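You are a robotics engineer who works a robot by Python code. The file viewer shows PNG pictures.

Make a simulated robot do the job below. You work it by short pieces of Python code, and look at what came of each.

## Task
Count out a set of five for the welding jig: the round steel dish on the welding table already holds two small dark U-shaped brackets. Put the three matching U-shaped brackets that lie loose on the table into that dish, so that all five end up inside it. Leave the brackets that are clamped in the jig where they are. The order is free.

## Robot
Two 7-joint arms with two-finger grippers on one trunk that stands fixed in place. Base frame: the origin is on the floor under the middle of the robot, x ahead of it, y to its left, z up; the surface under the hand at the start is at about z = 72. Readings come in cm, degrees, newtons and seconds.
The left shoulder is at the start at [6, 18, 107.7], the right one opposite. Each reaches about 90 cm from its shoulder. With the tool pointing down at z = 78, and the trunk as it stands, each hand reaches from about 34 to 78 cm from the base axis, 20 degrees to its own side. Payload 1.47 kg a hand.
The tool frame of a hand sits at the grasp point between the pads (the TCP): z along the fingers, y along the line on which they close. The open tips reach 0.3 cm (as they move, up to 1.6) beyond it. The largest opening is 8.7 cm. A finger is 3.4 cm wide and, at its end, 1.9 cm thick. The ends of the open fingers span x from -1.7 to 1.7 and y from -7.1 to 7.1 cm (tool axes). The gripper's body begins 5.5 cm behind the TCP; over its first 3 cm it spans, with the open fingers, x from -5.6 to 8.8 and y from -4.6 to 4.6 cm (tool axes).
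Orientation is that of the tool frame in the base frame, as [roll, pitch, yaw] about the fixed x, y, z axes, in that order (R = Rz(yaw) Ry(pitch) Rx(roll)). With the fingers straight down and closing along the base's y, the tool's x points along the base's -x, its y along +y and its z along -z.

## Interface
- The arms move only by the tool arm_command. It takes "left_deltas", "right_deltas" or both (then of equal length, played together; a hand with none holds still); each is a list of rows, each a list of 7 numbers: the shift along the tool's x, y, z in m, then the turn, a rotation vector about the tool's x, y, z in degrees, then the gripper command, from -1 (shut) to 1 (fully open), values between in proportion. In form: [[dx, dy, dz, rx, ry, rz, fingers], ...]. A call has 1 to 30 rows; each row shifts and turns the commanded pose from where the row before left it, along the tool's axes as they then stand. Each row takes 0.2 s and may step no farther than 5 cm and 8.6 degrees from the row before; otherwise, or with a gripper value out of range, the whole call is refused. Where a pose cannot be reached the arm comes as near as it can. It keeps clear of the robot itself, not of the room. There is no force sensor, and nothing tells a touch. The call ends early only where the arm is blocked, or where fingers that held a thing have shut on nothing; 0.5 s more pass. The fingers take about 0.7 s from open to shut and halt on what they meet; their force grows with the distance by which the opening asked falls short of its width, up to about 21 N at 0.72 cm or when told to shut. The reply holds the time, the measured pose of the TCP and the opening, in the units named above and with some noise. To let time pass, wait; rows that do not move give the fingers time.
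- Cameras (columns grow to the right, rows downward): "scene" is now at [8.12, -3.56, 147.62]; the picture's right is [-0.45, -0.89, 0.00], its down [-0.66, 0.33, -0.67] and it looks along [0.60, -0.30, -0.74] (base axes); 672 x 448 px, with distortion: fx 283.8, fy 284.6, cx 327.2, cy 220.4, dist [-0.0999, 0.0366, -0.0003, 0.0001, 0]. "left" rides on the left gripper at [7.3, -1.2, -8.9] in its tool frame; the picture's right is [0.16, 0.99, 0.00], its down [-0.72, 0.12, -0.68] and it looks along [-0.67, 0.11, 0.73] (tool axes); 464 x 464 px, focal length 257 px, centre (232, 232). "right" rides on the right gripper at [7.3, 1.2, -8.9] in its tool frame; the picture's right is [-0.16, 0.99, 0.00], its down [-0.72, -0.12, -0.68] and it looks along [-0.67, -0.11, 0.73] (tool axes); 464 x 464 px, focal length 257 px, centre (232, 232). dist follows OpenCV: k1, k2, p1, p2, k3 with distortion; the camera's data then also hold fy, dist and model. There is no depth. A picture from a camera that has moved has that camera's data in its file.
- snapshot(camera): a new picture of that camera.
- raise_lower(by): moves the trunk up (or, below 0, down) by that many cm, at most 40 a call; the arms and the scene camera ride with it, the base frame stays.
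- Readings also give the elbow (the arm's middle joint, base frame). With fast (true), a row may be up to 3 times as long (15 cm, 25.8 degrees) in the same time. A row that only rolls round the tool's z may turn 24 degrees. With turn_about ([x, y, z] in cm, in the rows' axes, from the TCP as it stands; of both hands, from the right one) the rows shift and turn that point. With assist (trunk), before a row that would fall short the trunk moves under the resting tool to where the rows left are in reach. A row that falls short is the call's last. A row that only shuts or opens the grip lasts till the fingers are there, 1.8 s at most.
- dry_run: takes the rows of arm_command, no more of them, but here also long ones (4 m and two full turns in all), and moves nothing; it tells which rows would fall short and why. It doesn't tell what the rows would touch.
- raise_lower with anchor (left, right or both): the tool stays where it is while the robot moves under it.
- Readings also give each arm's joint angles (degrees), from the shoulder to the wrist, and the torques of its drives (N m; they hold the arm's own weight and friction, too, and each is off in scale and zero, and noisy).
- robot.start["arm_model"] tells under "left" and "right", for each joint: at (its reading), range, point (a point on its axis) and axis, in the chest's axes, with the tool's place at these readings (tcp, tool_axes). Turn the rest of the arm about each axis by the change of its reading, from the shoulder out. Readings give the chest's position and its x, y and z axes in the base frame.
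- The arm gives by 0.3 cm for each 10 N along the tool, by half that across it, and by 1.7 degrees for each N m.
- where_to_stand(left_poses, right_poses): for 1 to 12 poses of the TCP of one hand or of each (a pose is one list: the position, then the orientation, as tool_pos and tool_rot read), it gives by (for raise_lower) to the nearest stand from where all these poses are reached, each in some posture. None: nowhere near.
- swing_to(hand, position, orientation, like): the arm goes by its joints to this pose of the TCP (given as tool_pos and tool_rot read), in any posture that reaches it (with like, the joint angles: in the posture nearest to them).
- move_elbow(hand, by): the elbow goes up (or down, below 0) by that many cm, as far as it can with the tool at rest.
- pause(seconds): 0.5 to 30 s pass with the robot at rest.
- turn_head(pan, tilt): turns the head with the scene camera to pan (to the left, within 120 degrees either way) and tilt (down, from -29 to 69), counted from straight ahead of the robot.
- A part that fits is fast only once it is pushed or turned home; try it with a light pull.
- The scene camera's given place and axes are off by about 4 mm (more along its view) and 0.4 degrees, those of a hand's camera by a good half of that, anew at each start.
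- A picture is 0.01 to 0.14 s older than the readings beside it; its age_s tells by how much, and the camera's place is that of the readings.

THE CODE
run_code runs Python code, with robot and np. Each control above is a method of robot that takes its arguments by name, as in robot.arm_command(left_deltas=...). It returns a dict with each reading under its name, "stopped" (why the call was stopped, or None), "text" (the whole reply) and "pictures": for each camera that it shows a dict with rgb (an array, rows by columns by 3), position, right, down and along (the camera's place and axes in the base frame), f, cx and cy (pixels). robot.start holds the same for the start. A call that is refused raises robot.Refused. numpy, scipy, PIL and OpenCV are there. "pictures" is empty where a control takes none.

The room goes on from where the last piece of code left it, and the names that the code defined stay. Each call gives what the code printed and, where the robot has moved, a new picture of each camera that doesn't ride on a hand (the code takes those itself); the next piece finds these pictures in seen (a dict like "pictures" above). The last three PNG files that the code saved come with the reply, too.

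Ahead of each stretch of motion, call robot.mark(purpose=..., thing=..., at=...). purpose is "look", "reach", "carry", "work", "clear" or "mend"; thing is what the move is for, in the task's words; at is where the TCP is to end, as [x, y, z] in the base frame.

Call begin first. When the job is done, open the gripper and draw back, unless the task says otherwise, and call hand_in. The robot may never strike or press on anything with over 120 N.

Request:
begin()

```text
The code runs in /workdir/runs/start0.
time_s: 0.0
left_tool_pos: [61.31, 19.64, 98.5]
left_tool_rot: [180.0, 0.0, 180.0]
left_opening: 8.66
left_joint angles: [-6.9, 38.7, -7.5, 86.4, -18.4, 56.9, 11.4]
left_joint torques: [-7.04, -21.51, 1.04, -5.28, -0.42, -0.14, 0.31]
left_elbow: [31.66, 24.44, 132.78]
right_tool_pos: [49.47, -35.03, 102.48]
right_tool_rot: [-180.0, 0.0, 179.9]
right_opening: 8.67
right_joint angles: [29.9, 18.3, 18.9, 104.7, -30.6, 57.5, 4.4]
right_joint torques: [-3.39, -15.53, 2.54, -6.73, 0.03, -0.02, 0.03]
right_elbow: [19.36, -35.45, 137.21]
trunk travel left (down, up): [-7.7, 15.3]
chest position: [3.03, -0.08, 107.74]
chest axes: [[1.0, 0.0, 0.0], [0.0, 1.0, 0.0], [0.0, 0.0, 1.0]]
head pan, tilt: [-26.6, 48.0]
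at 0 s; pictures: scene
```

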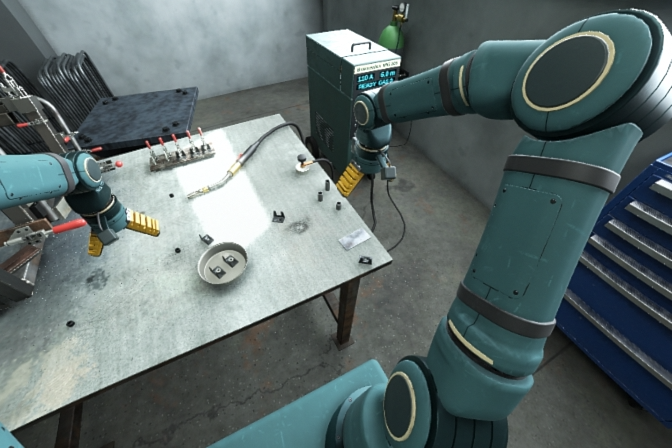

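```python
from PIL import Image
import cv2
s=robot.start
print(s.keys())
print({k:v for k,v in s['pictures']['scene'].items() if k!='rgb'})
print(s['arm_model'])
P0=s['pictures']['scene']
Image.fromarray(P0['rgb']).crop((140,110,420,310)).resize((1400,1000),Image.LANCZOS).save('a.png')
L0=robot.snapshot(camera='left')['pictures']['left']
R0=robot.snapshot(camera='right')['pictures']['right']
Image.fromarray(L0['rgb']).resize((928,928),Image.LANCZOS).save('l.png')
Image.fromarray(R0['rgb']).resize((928,928),Image.LANCZOS).save('r.png')
for p in (L0,R0): print({k:v for k,v in p.items() if k!='rgb'})
```

```text
dict_keys(['stopped', 'text', 'time_s', 'left_tool_pos', 'left_tool_rot', 'left_opening', 'left_joint angles', 'left_joint torques', 'left_elbow', 'right_tool_pos', 'right_tool_rot', 'right_opening', 'right_joint angles', 'right_joint torques', 'right_elbow', 'trunk travel left (down, up)', 'chest position', 'chest axes', 'head pan, tilt', 'pictures', 'arm_model'])
{'position': array([  8.12,  -3.56, 147.62]), 'right': array([-0.4477, -0.8942,  0.    ]), 'down': array([-0.6648,  0.3329, -0.6687]), 'along': array([ 0.598 , -0.2994, -0.7435]), 'f': 283.8, 'cx': 327.2, 'cy': 220.4, 'fy': 284.6, 'dist': array([-0.0999,  0.0366, -0.0003,  0.0001,  0.    ]), 'model': 'radial', 'age_s': 0.033}
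{'left': {'at': [-6.89, 38.75, -7.49, 86.38, -18.44, 56.87, 11.4], 'range': [[-129.0, 129.0], [-84.0, 118.0], [-147.0, 147.0], [2.0, 147.0], [-164.0, 164.0], [-115.0, 115.0], [-172.0, 172.0]], 'point': [[3.0, 12.29, -15.56], [3.0, 17.97, 0.0], [9.79, 20.12, 8.28], [28.56, 24.47, 25.37], [39.53, 23.47, 22.48], [58.28, 19.69, 9.99], [58.28, 19.69, 2.99]], 'axis': [[0.0, 0.3429, 0.9394], [0.1199, 0.9326, -0.3404], [-0.6214, -0.1969, -0.7584], [0.0179, 0.9641, -0.265], [-0.821, 0.1655, 0.5465], [0.1976, 0.9803, 0.0], [0.0, 0.0001, 1.0]], 'slides': [False, False, False, False, False, False, False], 'tcp': [58.28, 19.69, -9.25], 'tool_axes': [[-1.0, -0.0001, 0.0], [-0.0001, 1.0, 0.0], [0.0, -0.0001, -1.0]]}, 'right': {'at': [29.95, 18.27, 18.86, 104.67, -30.56, 57.46, 4.39], 'range': [[-129.0, 129.0], [-84.0, 118.0], [-147.0, 147.0], [2.0, 147.0], [-164.0, 164.0], [-115.0, 115.0], [-172.0, 172.0]], 'point': [[3.0, -12.29, -15.56], [3.0, -17.97, 0.0], [5.97, -23.13, 9.16], [16.41, -35.39, 29.26], [27.33, -36.46, 26.2], [46.54, -34.97, 13.91], [46.54, -34.97, 6.91]], 'axis': [[0.0, 0.3429, -0.9394], [0.4992, 0.8139, 0.2971], [0.2716, -0.4726, 0.8384], [0.2064, 0.8794, 0.4289], [0.8406, 0.065, -0.5378], [-0.0769, 0.997, 0.0003], [0.0002, 0.0003, -1.0]], 'slides': [False, False, False, False, False, False, False], 'tcp': [46.54, -34.97, -5.33], 'tool_axes': [[-1.0, -0.0003, -0.0002], [-0.0003, 1.0, 0.0003], [0.0002, 0.0003, -1.0]]}}
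{'position': array([ 53.88,  18.37, 107.37]), 'right': array([-1.589e-01,  9.873e-01, -1.000e-04]), 'down': array([0.7225, 0.1163, 0.6815]), 'along': array([ 0.6728,  0.1082, -0.7318]), 'f': 257.1, 'cx': 232.0, 'cy': 232.0, 'age_s': 0.025}
{'position': array([ 42.15, -33.86, 111.31]), 'right': array([1.581e-01, 9.874e-01, 8.000e-04]), 'down': array([ 0.7238, -0.1165,  0.68  ]), 'along': array([ 0.6715, -0.1068, -0.7332]), 'f': 257.1, 'cx': 232.0, 'cy': 232.0, 'age_s': 0.028}
at 0 s; pictures: a.png, l.png, r.png
```

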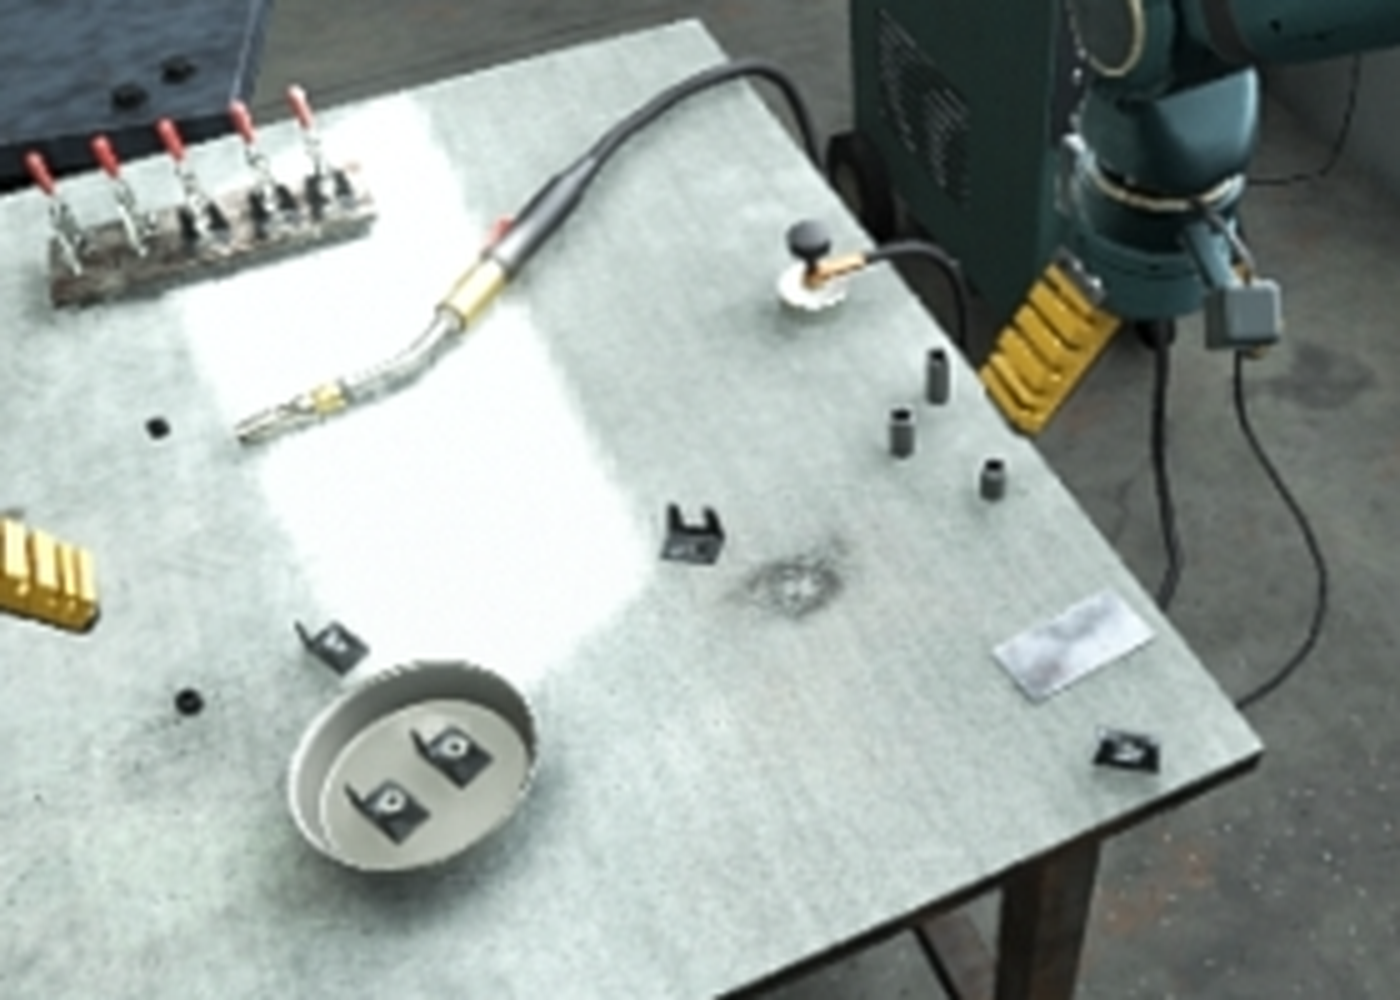

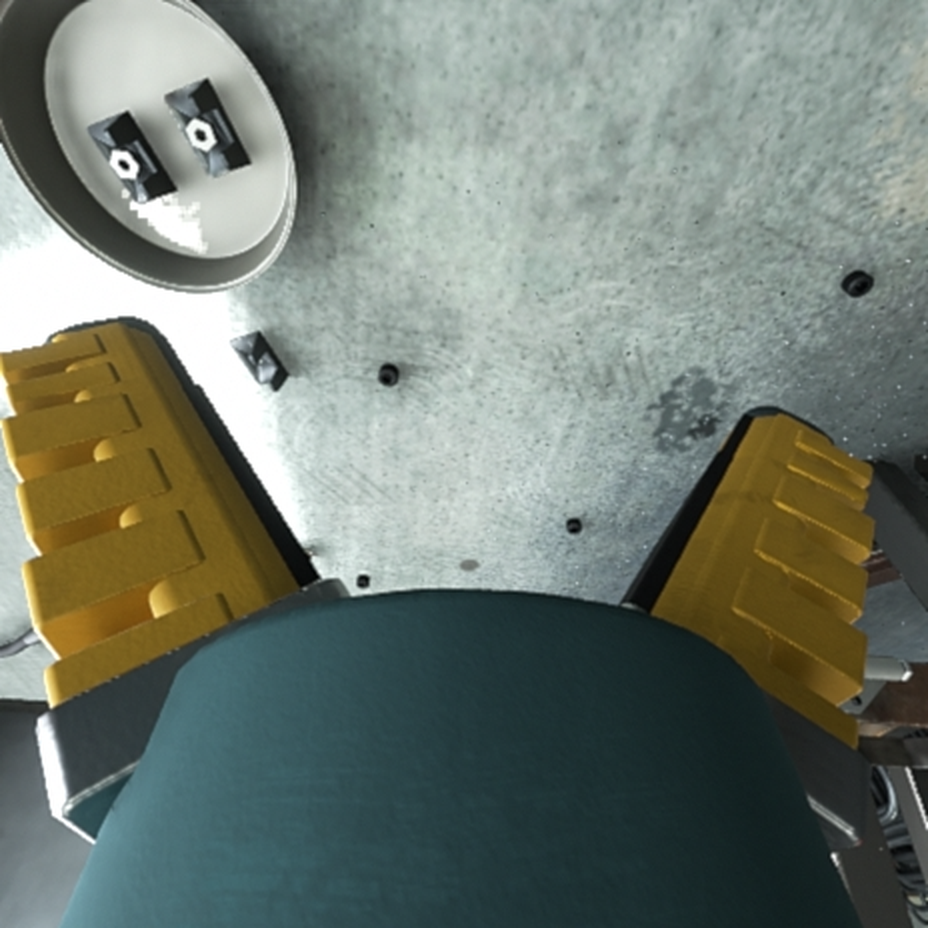

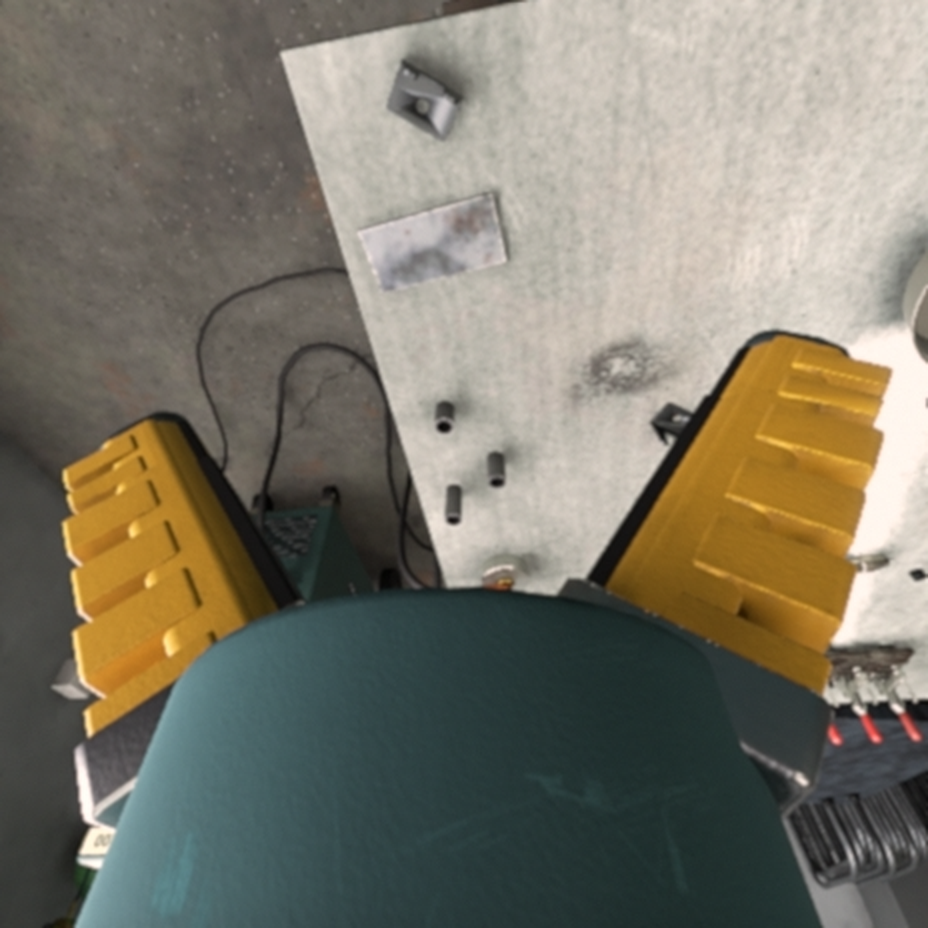

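```python
def ray(P,u,v):
    fy=P.get('fy',P['f'])
    if 'dist' in P:
        K=np.array([[P['f'],0,P['cx']],[0,fy,P['cy']],[0,0,1]])
        x,y=cv2.undistortPoints(np.array([[[u,v]]],float),K,np.array(P['dist']))[0,0]
    else:
        x=(u-P['cx'])/P['f'];y=(v-P['cy'])/fy
    d=np.array(P['along'])+x*np.array(P['right'])+y*np.array(P['down'])
    return np.array(P['position']),d/np.linalg.norm(d)
def onz(P,u,v,z):
    o,d=ray(P,u,v); return o+d*(z-o[2])/d[2]
def proj(P,X):
    X=np.atleast_2d(X)-P['position']
    c=np.stack([X@P['right'],X@P['down'],X@P['along']],1)
    x=c[:,0]/c[:,2];y=c[:,1]/c[:,2]
    if 'dist' in P:
        k1,k2,p1,p2,k3=P['dist'];r=x*x+y*y;g=1+k1*r+k2*r*r+k3*r**3
        x,y=x*g+2*p1*x*y+p2*(r+2*x*x),y*g+p1*(r+2*y*y)+2*p2*x*y
    return np.stack([x*P['f']+P['cx'],y*P.get('fy',P['f'])+P['cy']],1)
def tri(*obs):
    A=np.zeros((3,3));b=np.zeros(3);rs=[]
    for P,u,v in obs:
        o,d=ray(P,u,v);M=np.eye(3)-np.outer(d,d);A+=M;b+=M@o;rs.append((M,o))
    X=np.linalg.solve(A,b)
    return X,[round(np.linalg.norm(M@(X-o)),2) for M,o in rs]
def crop(P,u,v,h=20,sc=12,gam=0.7):
    im=Image.fromarray(P['rgb']).crop((u-h,v-h,u+h,v+h)).resize((2*h*sc,2*h*sc),Image.BICUBIC)
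    return (255*(np.array(im)/255.)**gam).astype(np.uint8)
np.set_printoptions(precision=2,suppress=True)
print('A',tri((P0,206.5,239),(L0,129.5,180.5)))
print('C',tri((P0,365,260),(R0,211.5,50)))
print('nut1',tri((P0,230.6,259),(L0,62,82)))
print('nut2',tri((P0,218,269.6),(L0,100,67)))
print('plate corner',tri((P0,338.5,240.3),(R0,253.5,130.5)))
print('table corner',tri((P0,392.3,259.5),(R0,140,25)))
print('burn',tri((P0,299,227),(R0,309,183)))
print('dark spot',tri((P0,177.3,250),(L0,194,187.3)))
print('B',onz(P0,278,217,73))
Image.fromarray(np.vstack([np.hstack([crop(P0,206,239),crop(P0,278,217),crop(P0,365,260)]),np.hstack([crop(L0,130,180),crop(R0,337,212),crop(R0,212,50)])])).save('a.png')
Image.fromarray(np.hstack([crop(P0,222,263,30,12),crop(L0,82,70,60,6)])).save('b.png')
```

```text
A (array([76.27,  6.68, 75.21]), [np.float64(0.43), np.float64(0.43)])
C (array([ 46.96, -36.67,  74.02]), [np.float64(0.48), np.float64(0.48)])
nut1 (array([63.96,  1.31, 76.51]), [np.float64(0.4), np.float64(0.4)])
nut2 (array([61.79,  5.66, 76.72]), [np.float64(0.38), np.float64(0.38)])
plate corner (array([ 57.46, -32.81,  73.9 ]), [np.float64(0.44), np.float64(0.44)])
table corner (array([ 43.23, -44.11,  74.46]), [np.float64(0.32), np.float64(0.32)])
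burn (array([ 69.73, -23.88,  71.79]), [np.float64(0.82), np.float64(0.82)])
dark spot (array([75.18, 16.03, 76.19]), [np.float64(0.37), np.float64(0.37)])
B [ 77.5  -18.56  73.  ]
at 0 s; pictures: a.png, b.png
```

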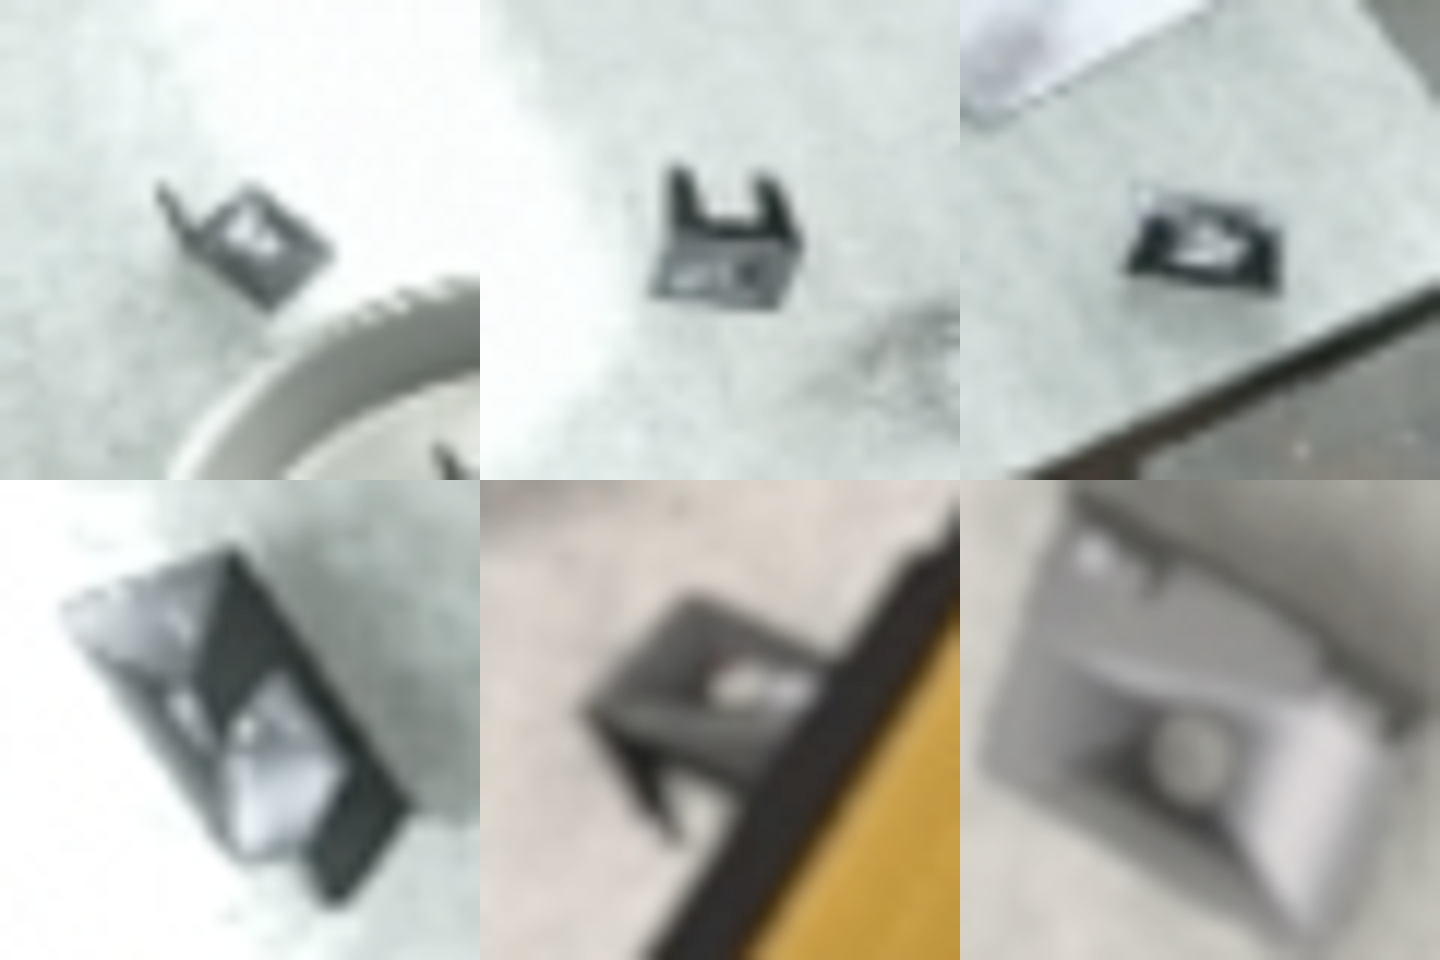

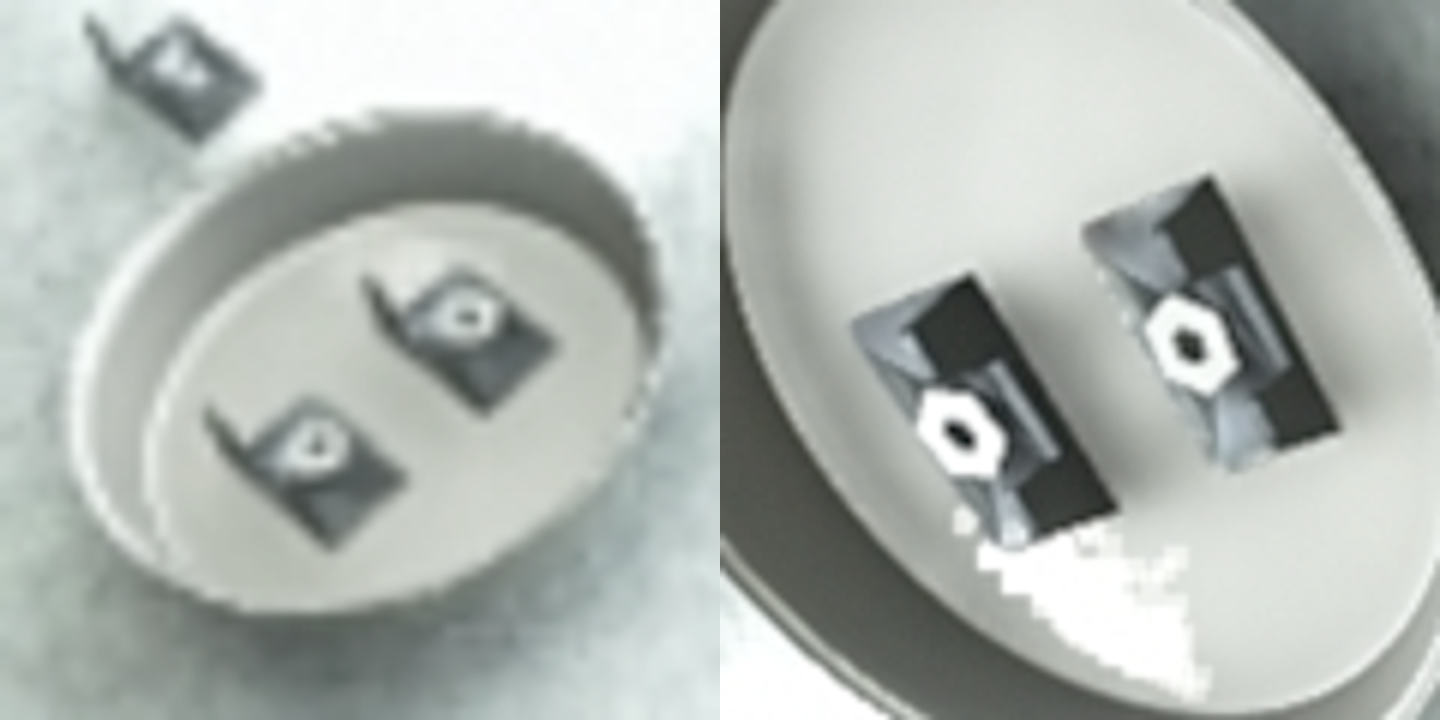

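```python
def avg(cam,n=6):
    ps=[robot.snapshot(camera=cam)['pictures'][cam] for i in range(n)]
    P=dict(ps[-1]);P['rgb']=np.mean([p['rgb'].astype(float) for p in ps],0).round().astype(np.uint8)
    for k in('position','right','down','along'):P[k]=np.mean([p[k] for p in ps],0)
    return P
P0=avg('scene');L0=avg('left');R0=avg('right')
print(L0['position'],R0['position'])
print('spot LR',tri((L0,363/2,581/2),(R0,919/2,574/2)))
print('spot LRS',tri((L0,363/2,581/2),(R0,919/2,574/2),(P0,171.5,195.4)))
def top(P,z,x0,x1,y0,y1,s=10):
    xs=np.arange(x1,x0,-1/s);ys=np.arange(y1,y0,-1/s)
    X,Y=np.meshgrid(xs,ys,indexing='ij')
    uv=proj(P,np.stack([X.ravel(),Y.ravel(),np.full(X.size,z)],1)).astype(np.float32)-0.5
    return cv2.remap(P['rgb'],uv[:,0].reshape(X.shape),uv[:,1].reshape(X.shape),cv2.INTER_CUBIC)
def grid(im,x0,x1,y0,y1,s,st=5):
    im=im.copy()
    for x in range(int(np.ceil(x0/st))*st,int(x1)+1,st):
        r=int((x1-x)*s);cv2.line(im,(0,r),(im.shape[1],r),(255,0,0),1);cv2.putText(im,str(x),(2,r-2),0,0.45,(255,0,0),1)
    for y in range(int(np.ceil(y0/st))*st,int(y1)+1,st):
        c=int((y1-y)*s);cv2.line(im,(c,0),(c,im.shape[0]),(255,0,0),1);cv2.putText(im,str(y),(c+2,12),0,0.45,(255,0,0),1)
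    return im
b=(35,110,-50,40)
Image.fromarray(grid(top(P0,73,*b,14),*b,14,10)).save('a.png')
Image.fromarray(np.hstack([grid(top(L0,73,*b,9),*b,9,10),grid(top(R0,73,*b,9),*b,9,10)])).save('b.png')
Image.fromarray(P0['rgb']).resize((1680,1120),Image.BICUBIC).save('c.png')
```

```text
[ 53.88  18.37 107.37] [ 42.15 -33.86 111.31]
spot LR (array([105.64,  14.84,  72.87]), [np.float64(0.11), np.float64(0.11)])
spot LRS (array([106.23,  15.13,  73.  ]), [np.float64(0.46), np.float64(0.53), np.float64(0.91)])
at 0 s; pictures: a.png, b.png, c.png
```

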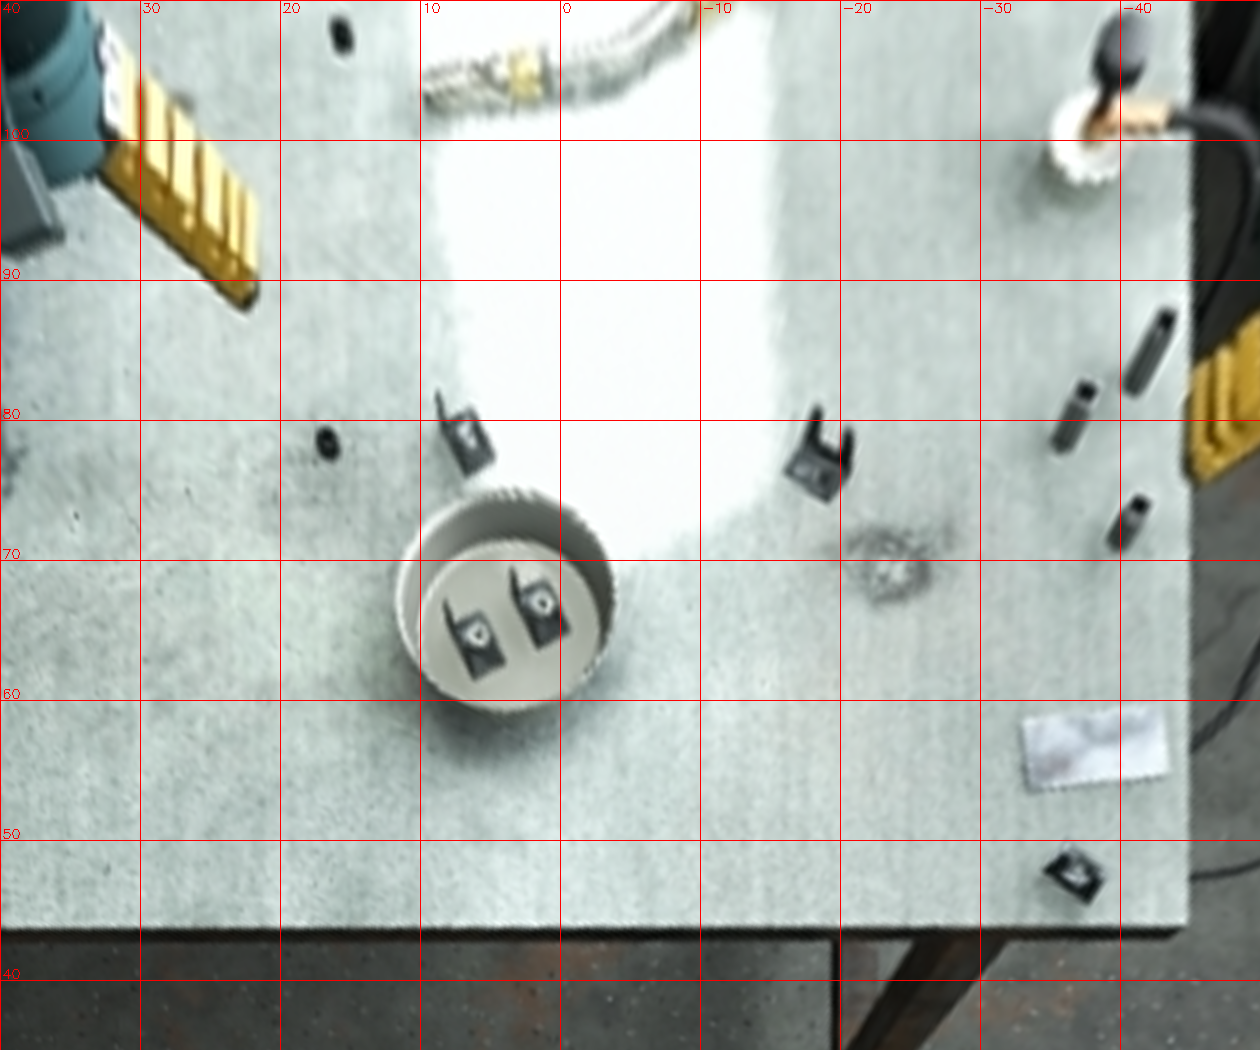

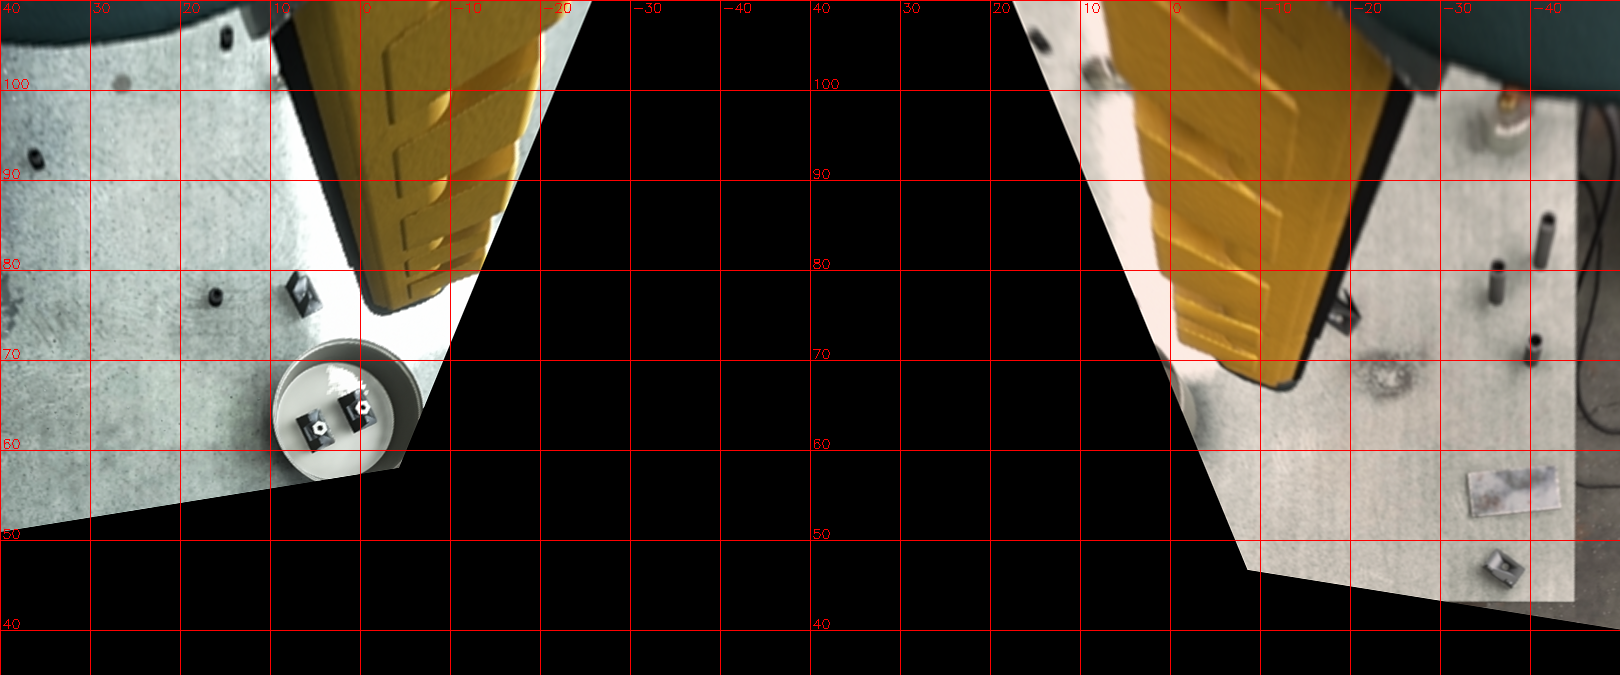

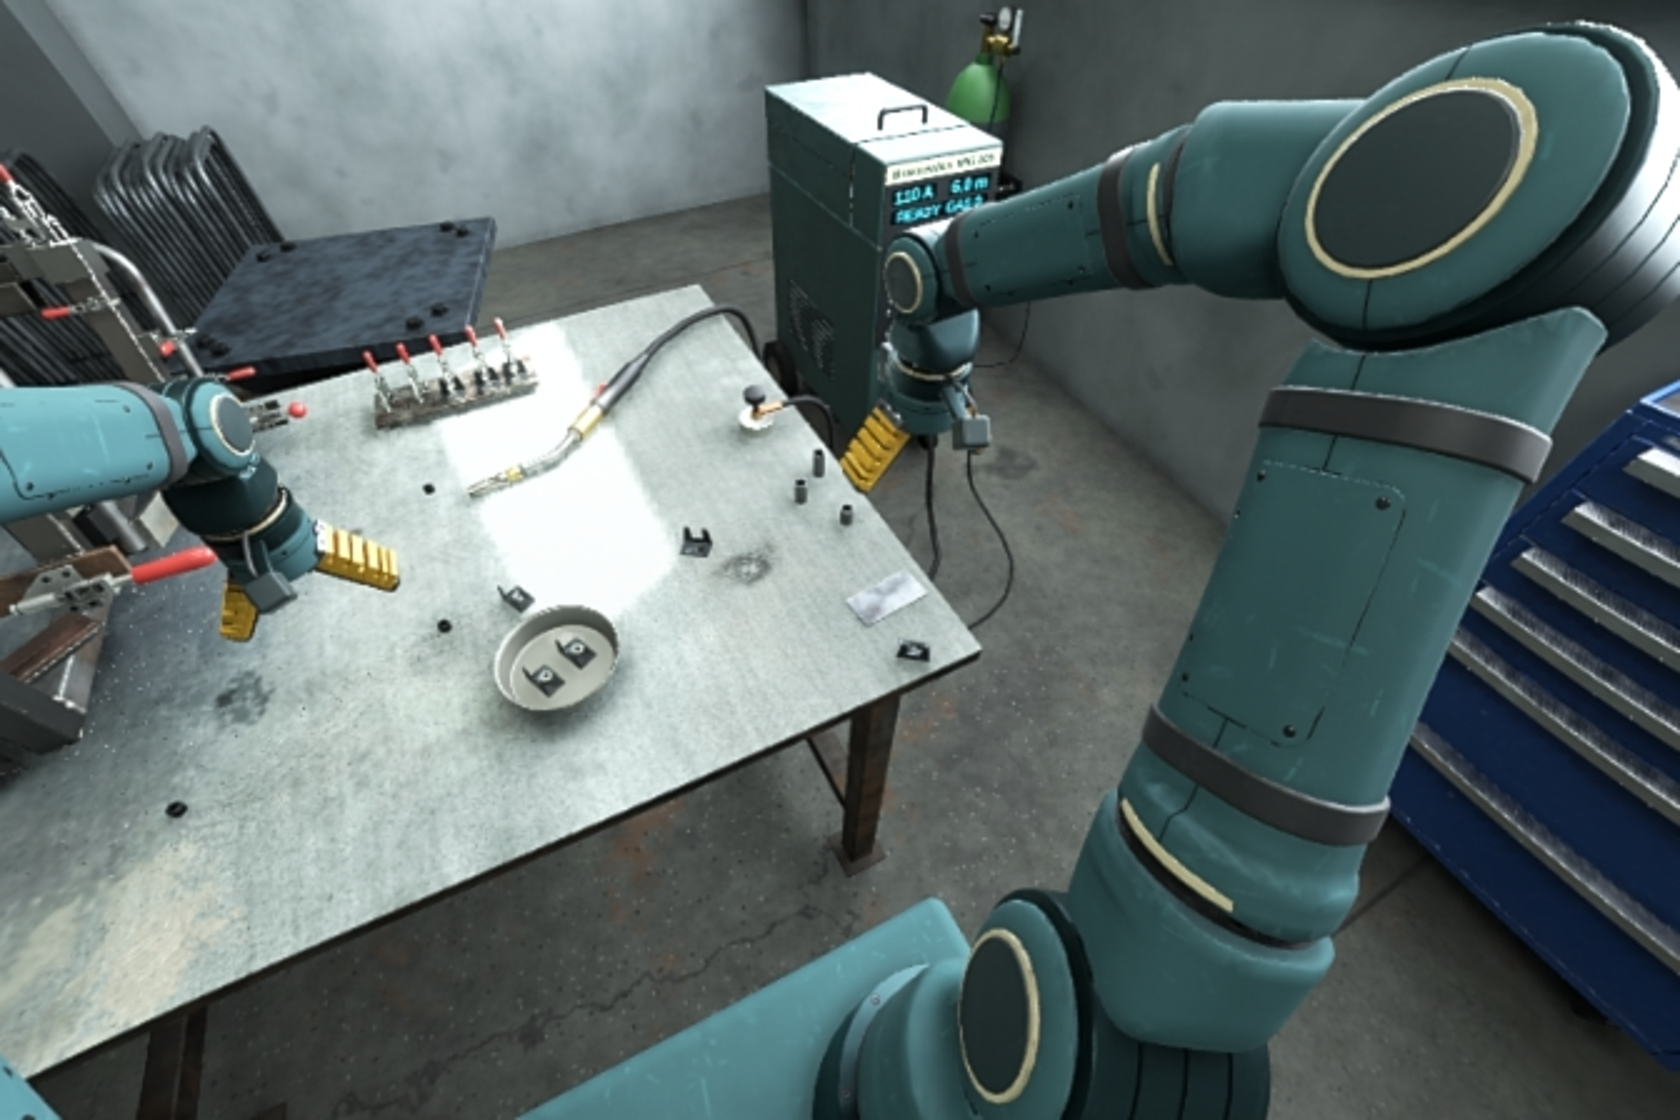

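```python
from scipy.optimize import least_squares
from scipy.spatial.transform import Rotation as Rot, Slerp
# bracket frame: origin at the bottom middle of the upright's outer face, u along the upright, w toward the foot
def bpts(pose,pts):
    x,y,z,th=pose;t=np.radians(th)   # th = heading of the foot
    w=np.array([np.cos(t),np.sin(t),0]);u=np.array([-np.sin(t),np.cos(t),0])
    pts=np.atleast_2d(pts)
    return np.array([x,y,z])+pts[:,:1]*u+pts[:,1:2]*w+pts[:,2:3]*np.array([0,0,1.])
def c2(px,py): return ((px-720)/6+22,py/6+10)
obs2={(-1,'o',0):c2(1213,175),(1,'o',0):c2(1340,430),(-1,'o',1):c2(1165,215),(1,'o',1):c2(1283,447),(-1,'f',0):c2(1082,228),(1,'f',0):c2(1228,472)}
obs1={(-1,'o',0):c2(975,271),(1,'o',0):c2(1120,510),(-1,'o',1):c2(910,326),(1,'o',1):c2(1040,538),(-1,'f',0):c2(850,322),(1,'f',0):c2(1005,552)}
for o in(obs1,obs2):
    for k,v in o.items(): print(k,onz(L0,*v,72.6))
Image.fromarray(np.hstack([crop(L0,82,70,50,8,0.6),crop(R0,212,50,25,16,0.8)])).save('a.png')
Image.fromarray(np.hstack([crop(L0,130,180,20,16,0.6),crop(P0,278,217,16,20,0.8)])).save('b.png')
```

```text
(-1, 'o', 0) [61.97  0.56 72.6 ]
(1, 'o', 0) [65.83  2.36 72.6 ]
(-1, 'o', 1) [63.1  -0.92 72.6 ]
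(1, 'o', 1) [66.66  0.6  72.6 ]
(-1, 'f', 0) [63.21 -2.03 72.6 ]
(1, 'f', 0) [67.06 -0.19 72.6 ]
(-1, 'o', 0) [59.75  5.22 72.6 ]
(1, 'o', 0) [63.61  7.01 72.6 ]
(-1, 'o', 1) [60.51  4.25 72.6 ]
(1, 'o', 1) [64.1   5.84 72.6 ]
(-1, 'f', 0) [60.96  2.69 72.6 ]
(1, 'f', 0) [64.75  4.67 72.6 ]
at 0 s; pictures: a.png, b.png
```

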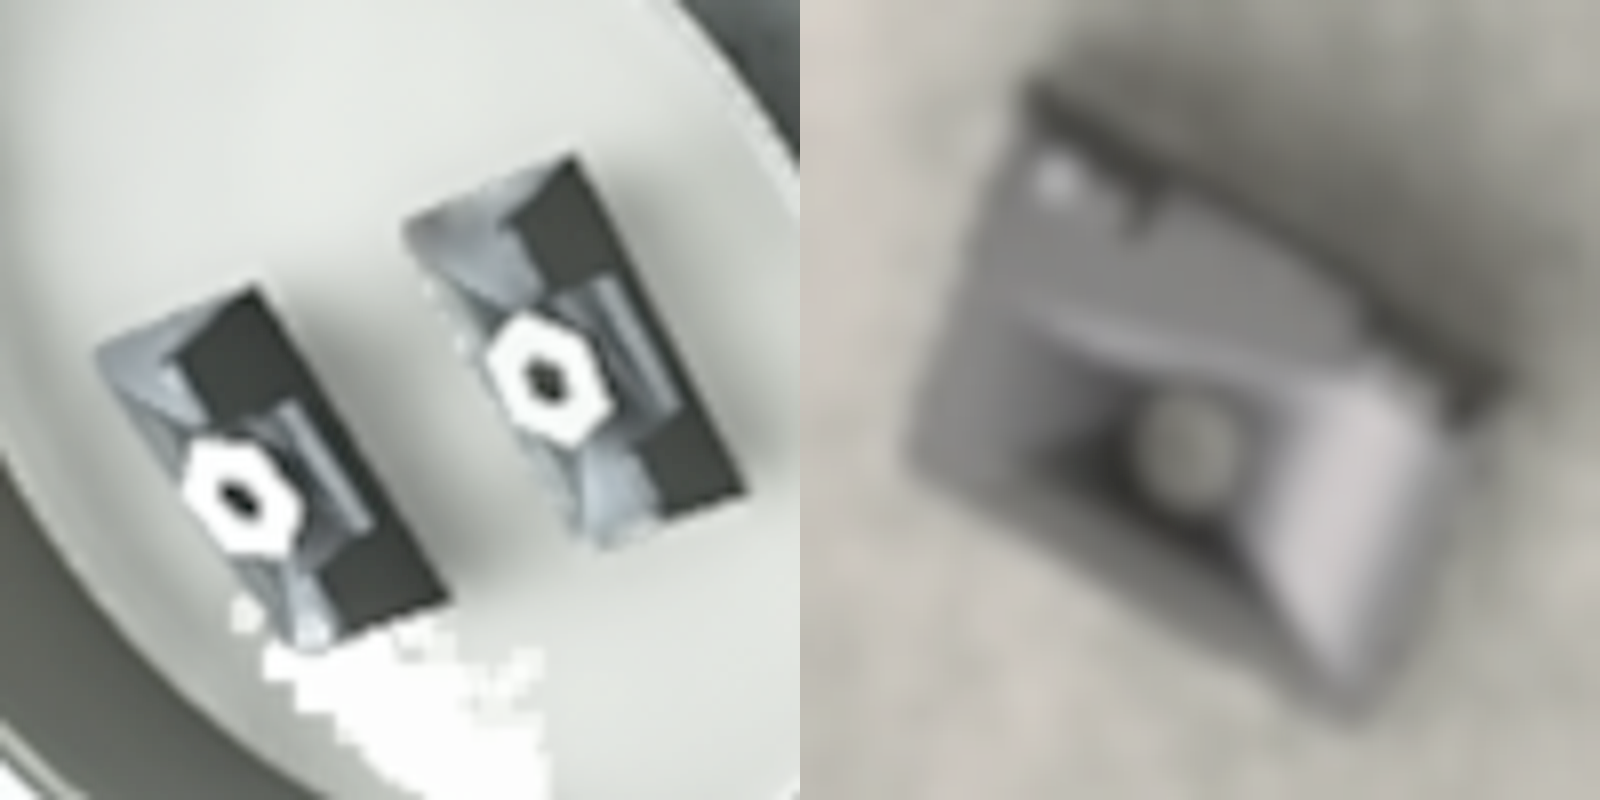

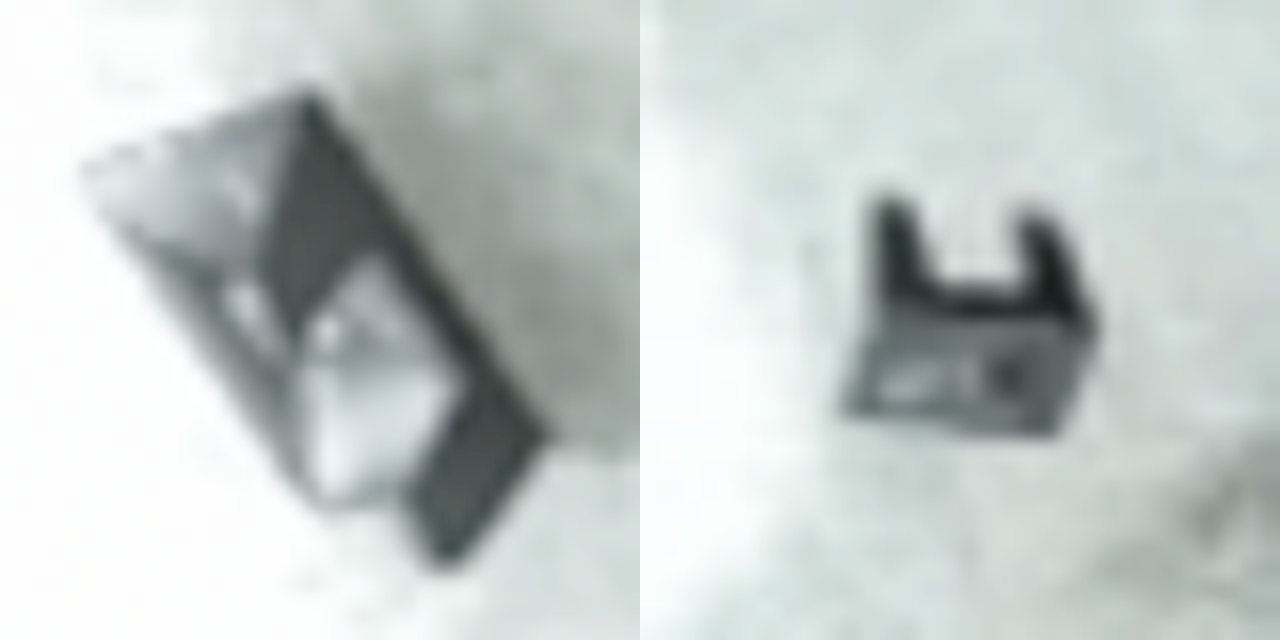

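```python
ZT=72.3
def mp(k,dim):
    Lh,W,H,Th=dim;s,a,t=k
    if a=='o': return [s*(Th if t else Lh),0,H*t]
    if a=='f': return [s*Lh,W,0.25]
def cc(u,v,h,sc,ox=0,oy=0): return lambda px,py:((px-ox)/sc+u-h,(py-oy)/sc+v-h)
cA=cc(130,180,20,16)
obsA={(-1,'o',0):cA(310,88),(1,'o',0):cA(553,438),(-1,'o',1):cA(256,270),(1,'o',1):cA(450,578),(-1,'f',0):cA(74,170),(1,'f',0):cA(320,512)}
def res(p):
    r=[]
    for o,q,z in((obs1,p[4:7],ZT+.25),(obs2,p[7:10],ZT+.25),(obsA,p[10:13],ZT)):
        for k,v in o.items(): r+=list(proj(L0,bpts((q[0],q[1],z,q[2]),mp(k,p[:4])))[0]-v)
    return r
f=least_squares(res,[2.1,2.8,2.6,1.8,64,1.4,-65,61.7,6.1,-65,77,7.5,-65]);print(f.x,np.abs(f.fun).max())
DIM=f.x[:4];D1=f.x[4:7];D2=f.x[7:10];A=f.x[10:13]
def fit(P,o,q0,z=None):
    z=ZT if z is None else z
    g=least_squares(lambda q:np.concatenate([proj(P,bpts((q[0],q[1],z,q[2]),mp(k,DIM)))[0]-v for k,v in o.items()]),q0);print(g.x,np.abs(g.fun).max());return g.x
cC=cc(212,50,25,16,800)
C=fit(R0,{(-1,'o',0):cC(1032,75),(1,'o',0):cC(1512,370),(-1,'f',0):cC(897,462),(1,'f',0):cC(1360,738)},[45.5,-36,-35])
cB=cc(278,217,16,20,640)
B=fit(P0,{(-1,'f',0):cB(838,415),(1,'f',0):cB(1058,437),(1,'o',0):cB(1102,325),(-1,'o',1):cB(872,188),(1,'o',1):cB(1055,208)},[77,-19,152])
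def circ(pts):
    pts=np.array(pts);g=least_squares(lambda c:np.hypot(pts[:,0]-c[0],pts[:,1]-c[1])-c[2],[63,3,7]);return g.x,np.abs(g.fun).max()
fl=[(46,70),(55,25),(70,160),(120,220),(200,257),(250,250)]
print('floor',circ([onz(L0,u/2,v/2,ZT+.25) for u,v in fl]))
rim=[(0,135),(50,215),(120,268),(200,292),(260,272),(290,230),(297,180),(285,120),(250,60),(190,0)]
for h in(3,3.5,4,4.5): print('rim',h,circ([onz(L0,u/2,v/2,ZT+h) for u,v in rim]))
cS=cc(222,263,30,12)
rimS=[(68,400),(110,290),(200,195),(330,128),(470,110),(590,160),(660,260),(645,390),(560,510),(430,590),(290,612),(160,570),(90,490)]
flS=[(143,440),(190,335),(300,245),(440,203),(560,222),(630,290)]
print('floorS',circ([onz(P0,*cS(u,v),ZT+.25) for u,v in flS]))
for h in(3,3.5,4,4.5): print('rimS',h,circ([onz(P0,*cS(u,v),ZT+h) for u,v in rimS]))
print(robot.where_to_stand(left_poses=[[77,7.5,74.5,180,0,205-360]],right_poses=[[77,-19,74.5,180,0,242-360],[46,-36,74.5,180,0,235-360]])['text'])
```

```text
[  2.12   2.61   2.87   1.77  63.96   1.38 -65.16  61.66   6.11 -64.21
  76.87   7.2  -63.52] 0.9297072377158955
[ 45.91 -36.33 -35.81] 1.0841063700812867
[ 78.   -19.13 146.  ] 0.5625364029414754
floor (array([63.24,  2.78,  6.69]), np.float64(0.0555008537444861))
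rim 3 (array([63.32,  2.57,  7.76]), np.float64(0.10294361235281979))
rim 3.5 (array([63.17,  2.82,  7.64]), np.float64(0.1013386247188981))
rim 4 (array([63.02,  3.06,  7.52]), np.float64(0.09973364735176382))
rim 4.5 (array([62.88,  3.31,  7.4 ]), np.float64(0.09812866331560244))
floorS (array([65.16,  3.66,  6.71]), np.float64(0.09732747571873901))
rimS 3 (array([65.33,  3.65,  7.57]), np.float64(0.13435383246794785))
rimS 3.5 (array([64.93,  3.6 ,  7.52]), np.float64(0.13342494842055785))
rimS 4 (array([64.54,  3.55,  7.47]), np.float64(0.13249606401784053))
rimS 4.5 (array([64.14,  3.5 ,  7.42]), np.float64(0.13156717991737032))
by: None
at 0 s; pictures: scene
```

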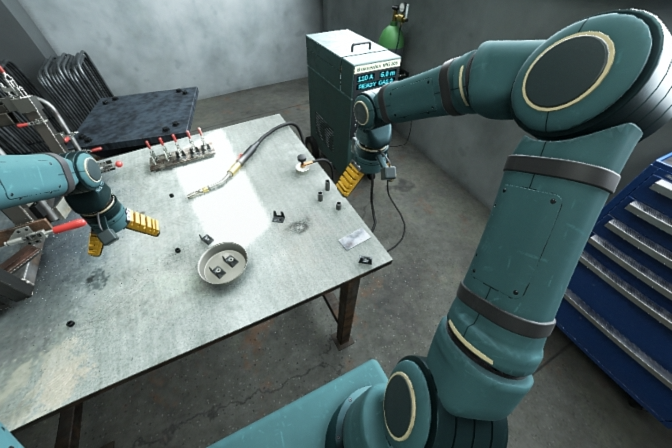

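```python
def Rt(yaw,lean=0):
    # yaw 0: closing along base y, camera toward the robot; lean>0: fingers point away (toward heading yaw)
    return Rot.from_euler('z',yaw,degrees=True)*Rot.from_euler('y',-lean,degrees=True)*Rot.from_euler('xyz',[180,0,180],degrees=True)
cmd={h:[np.array(s[h+'_tool_pos'],float),Rot.from_euler('xyz',s[h+'_tool_rot'],degrees=True),1.0] for h in('left','right')}
def row(p0,r0,p1,r1,g):
    return [*map(float,r0.inv().apply(np.array(p1)-p0)/100),*map(float,(r0.inv()*r1).as_rotvec(degrees=True)),float(g)]
def dry(h,poses):
    p,r,g=cmd[h];rows=[]
    for q,rr in poses: rows.append(row(p,r,q,rr,g));p,r=np.array(q,float),rr
    return robot.dry_run(**{h+'_deltas':rows})['text']
print(Rt(26,15).apply([0,0,1]))
for l in(10,15,20):
    print('A',l,dry('left',[([75,6.3,82],Rt(26.5,l)),([76.9,7.1,75],Rt(26.5,l))]))
    print('B',l,dry('right',[([75,-20.5,82],Rt(56,l)),([76.3,-19.2,75],Rt(56,l))]))
print('C',dry('right',[([46,-36.4,82],Rt(54)),([46,-36.4,75],Rt(54))]))
def rect(q,u0,u1,w0,w1): return bpts((q[0],q[1],0,q[2]),[[u0,w0,0],[u1,w0,0],[u1,w1,0],[u0,w1,0]])[:,:2]
def sep(a,b):
    n=np.array([a[1]-a[0],a[3]-a[0],b[1]-b[0],b[3]-b[0]]);n/=np.linalg.norm(n,axis=1)[:,None]
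    pa=a@n.T;pb=b@n.T
    return max((pb.min(0)-pa.max(0)).max(),(pa.min(0)-pb.max(0)).max())
DC=np.array([63.24,2.78])
def clear(q,others,det=False):
    foot=rect(q,-2.12,2.12,0,2.62);f1=rect(q,-1.7,1.7,-2.37,2.63);f2=rect(q,-1.9,1.9,-2.7,2.95)
    rr=lambda a:np.linalg.norm(a-DC,axis=1).max()
    c=[6.7-rr(foot),7.0-rr(f1),7.45-rr(f2)]
    for o in others:
        c+=[sep(foot,rect(o,-2.12,2.12,0,2.62)),sep(f1,rect(o,-2,2,0,.3)),sep(f2,rect(o,-1.8,1.8,0,.3))]
    return np.array(c) if det else min(c)
from scipy.optimize import minimize
import time
rng=np.random.default_rng(0);sol=[];t0=time.time()
while time.time()-t0<25:
    sg=rng.choice([0,180]);x0=[]
    for i in range(2):
        a=np.radians(25+sg+rng.uniform(-70,70));x0+=[*(DC+4*np.array([np.cos(a),np.sin(a)])),rng.uniform(-3,3)]
    cons=lambda x:np.concatenate([clear((x[0],x[1],x[2]*60),[D1,D2],1),clear((x[3],x[4],x[5]*60),[D1,D2,(x[0],x[1],x[2]*60)],1)])-x[6]
    g=minimize(lambda x:-x[6],x0+[-1],constraints={'type':'ineq','fun':cons},method='SLSQP',options={'maxiter':40})
    x=g.x.copy();x[6]+=cons(x).min();x[[2,5]]=(x[[2,5]]*60+180)%360-180;sol.append(x)
sol.sort(key=lambda x:-x[6]);print(len(sol));print(np.array(sol[:25]))
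```

```text
[ 0.23  0.11 -0.97]
A 10 every row is in reach
B 10 every row is in reach
A 15 every row is in reach
B 15 every row is in reach
A 20 every row is in reach
B 20 every row is in reach
C every row is in reach
211
[[ 66.67   5.64 -63.92  59.14   1.65 -66.3    0.06]
 [ 59.64   3.02 178.67  66.67   5.64 -63.91   0.06]
 [ 58.75   2.37 -71.05  66.36   5.8  -55.49   0.02]
 [ 67.57   3.26 118.37  59.44   2.14 -64.21  -0.01]
 [ 60.96  -0.86 141.05  59.52   3.25 172.66  -0.02]
 [ 60.96  -0.86 141.05  59.52   3.25 172.66  -0.02]
 [ 67.57   2.31  92.19  65.21   5.99  58.42  -0.03]
 [ 67.57   2.31  92.19  65.21   5.99  58.42  -0.03]
 [ 67.57   2.31  92.19  65.21   5.99  58.42  -0.03]
 [ 59.51   3.29 171.35  61.05  -0.91 143.36  -0.05]
 [ 59.51   3.29 171.35  61.05  -0.91 143.36  -0.05]
 [ 59.51   3.29 171.35  61.05  -0.91 143.36  -0.05]
 [ 59.51   3.29 171.35  61.05  -0.91 143.36  -0.05]
 [ 59.51   3.29 171.35  61.05  -0.91 143.36  -0.05]
 [ 59.51   3.29 171.35  61.05  -0.91 143.36  -0.05]
 [ 65.19   6.02  59.66  67.56   2.22  90.14  -0.06]
 [ 65.19   6.02  59.66  67.56   2.22  90.14  -0.06]
 [ 59.93   1.24 -85.53  59.57   3.25 178.74  -0.08]
 [ 59.93   1.24 -85.53  59.57   3.25 178.74  -0.08]
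 [ 59.93   1.24 -85.52  59.57   3.25 178.74  -0.08]
 [ 59.93   1.24 -85.53  59.57   3.25 178.74  -0.08]
 [ 66.49   4.43 -41.07  65.17   5.98  54.42  -0.09]
 [ 66.49   4.43 -41.07  65.17   5.98  54.42  -0.09]
 [ 66.49   4.43 -41.07  65.17   5.98  54.42  -0.09]
 [ 66.49   4.43 -41.07  65.17   5.98  54.42  -0.09]]
at 0 s; pictures: scene
```

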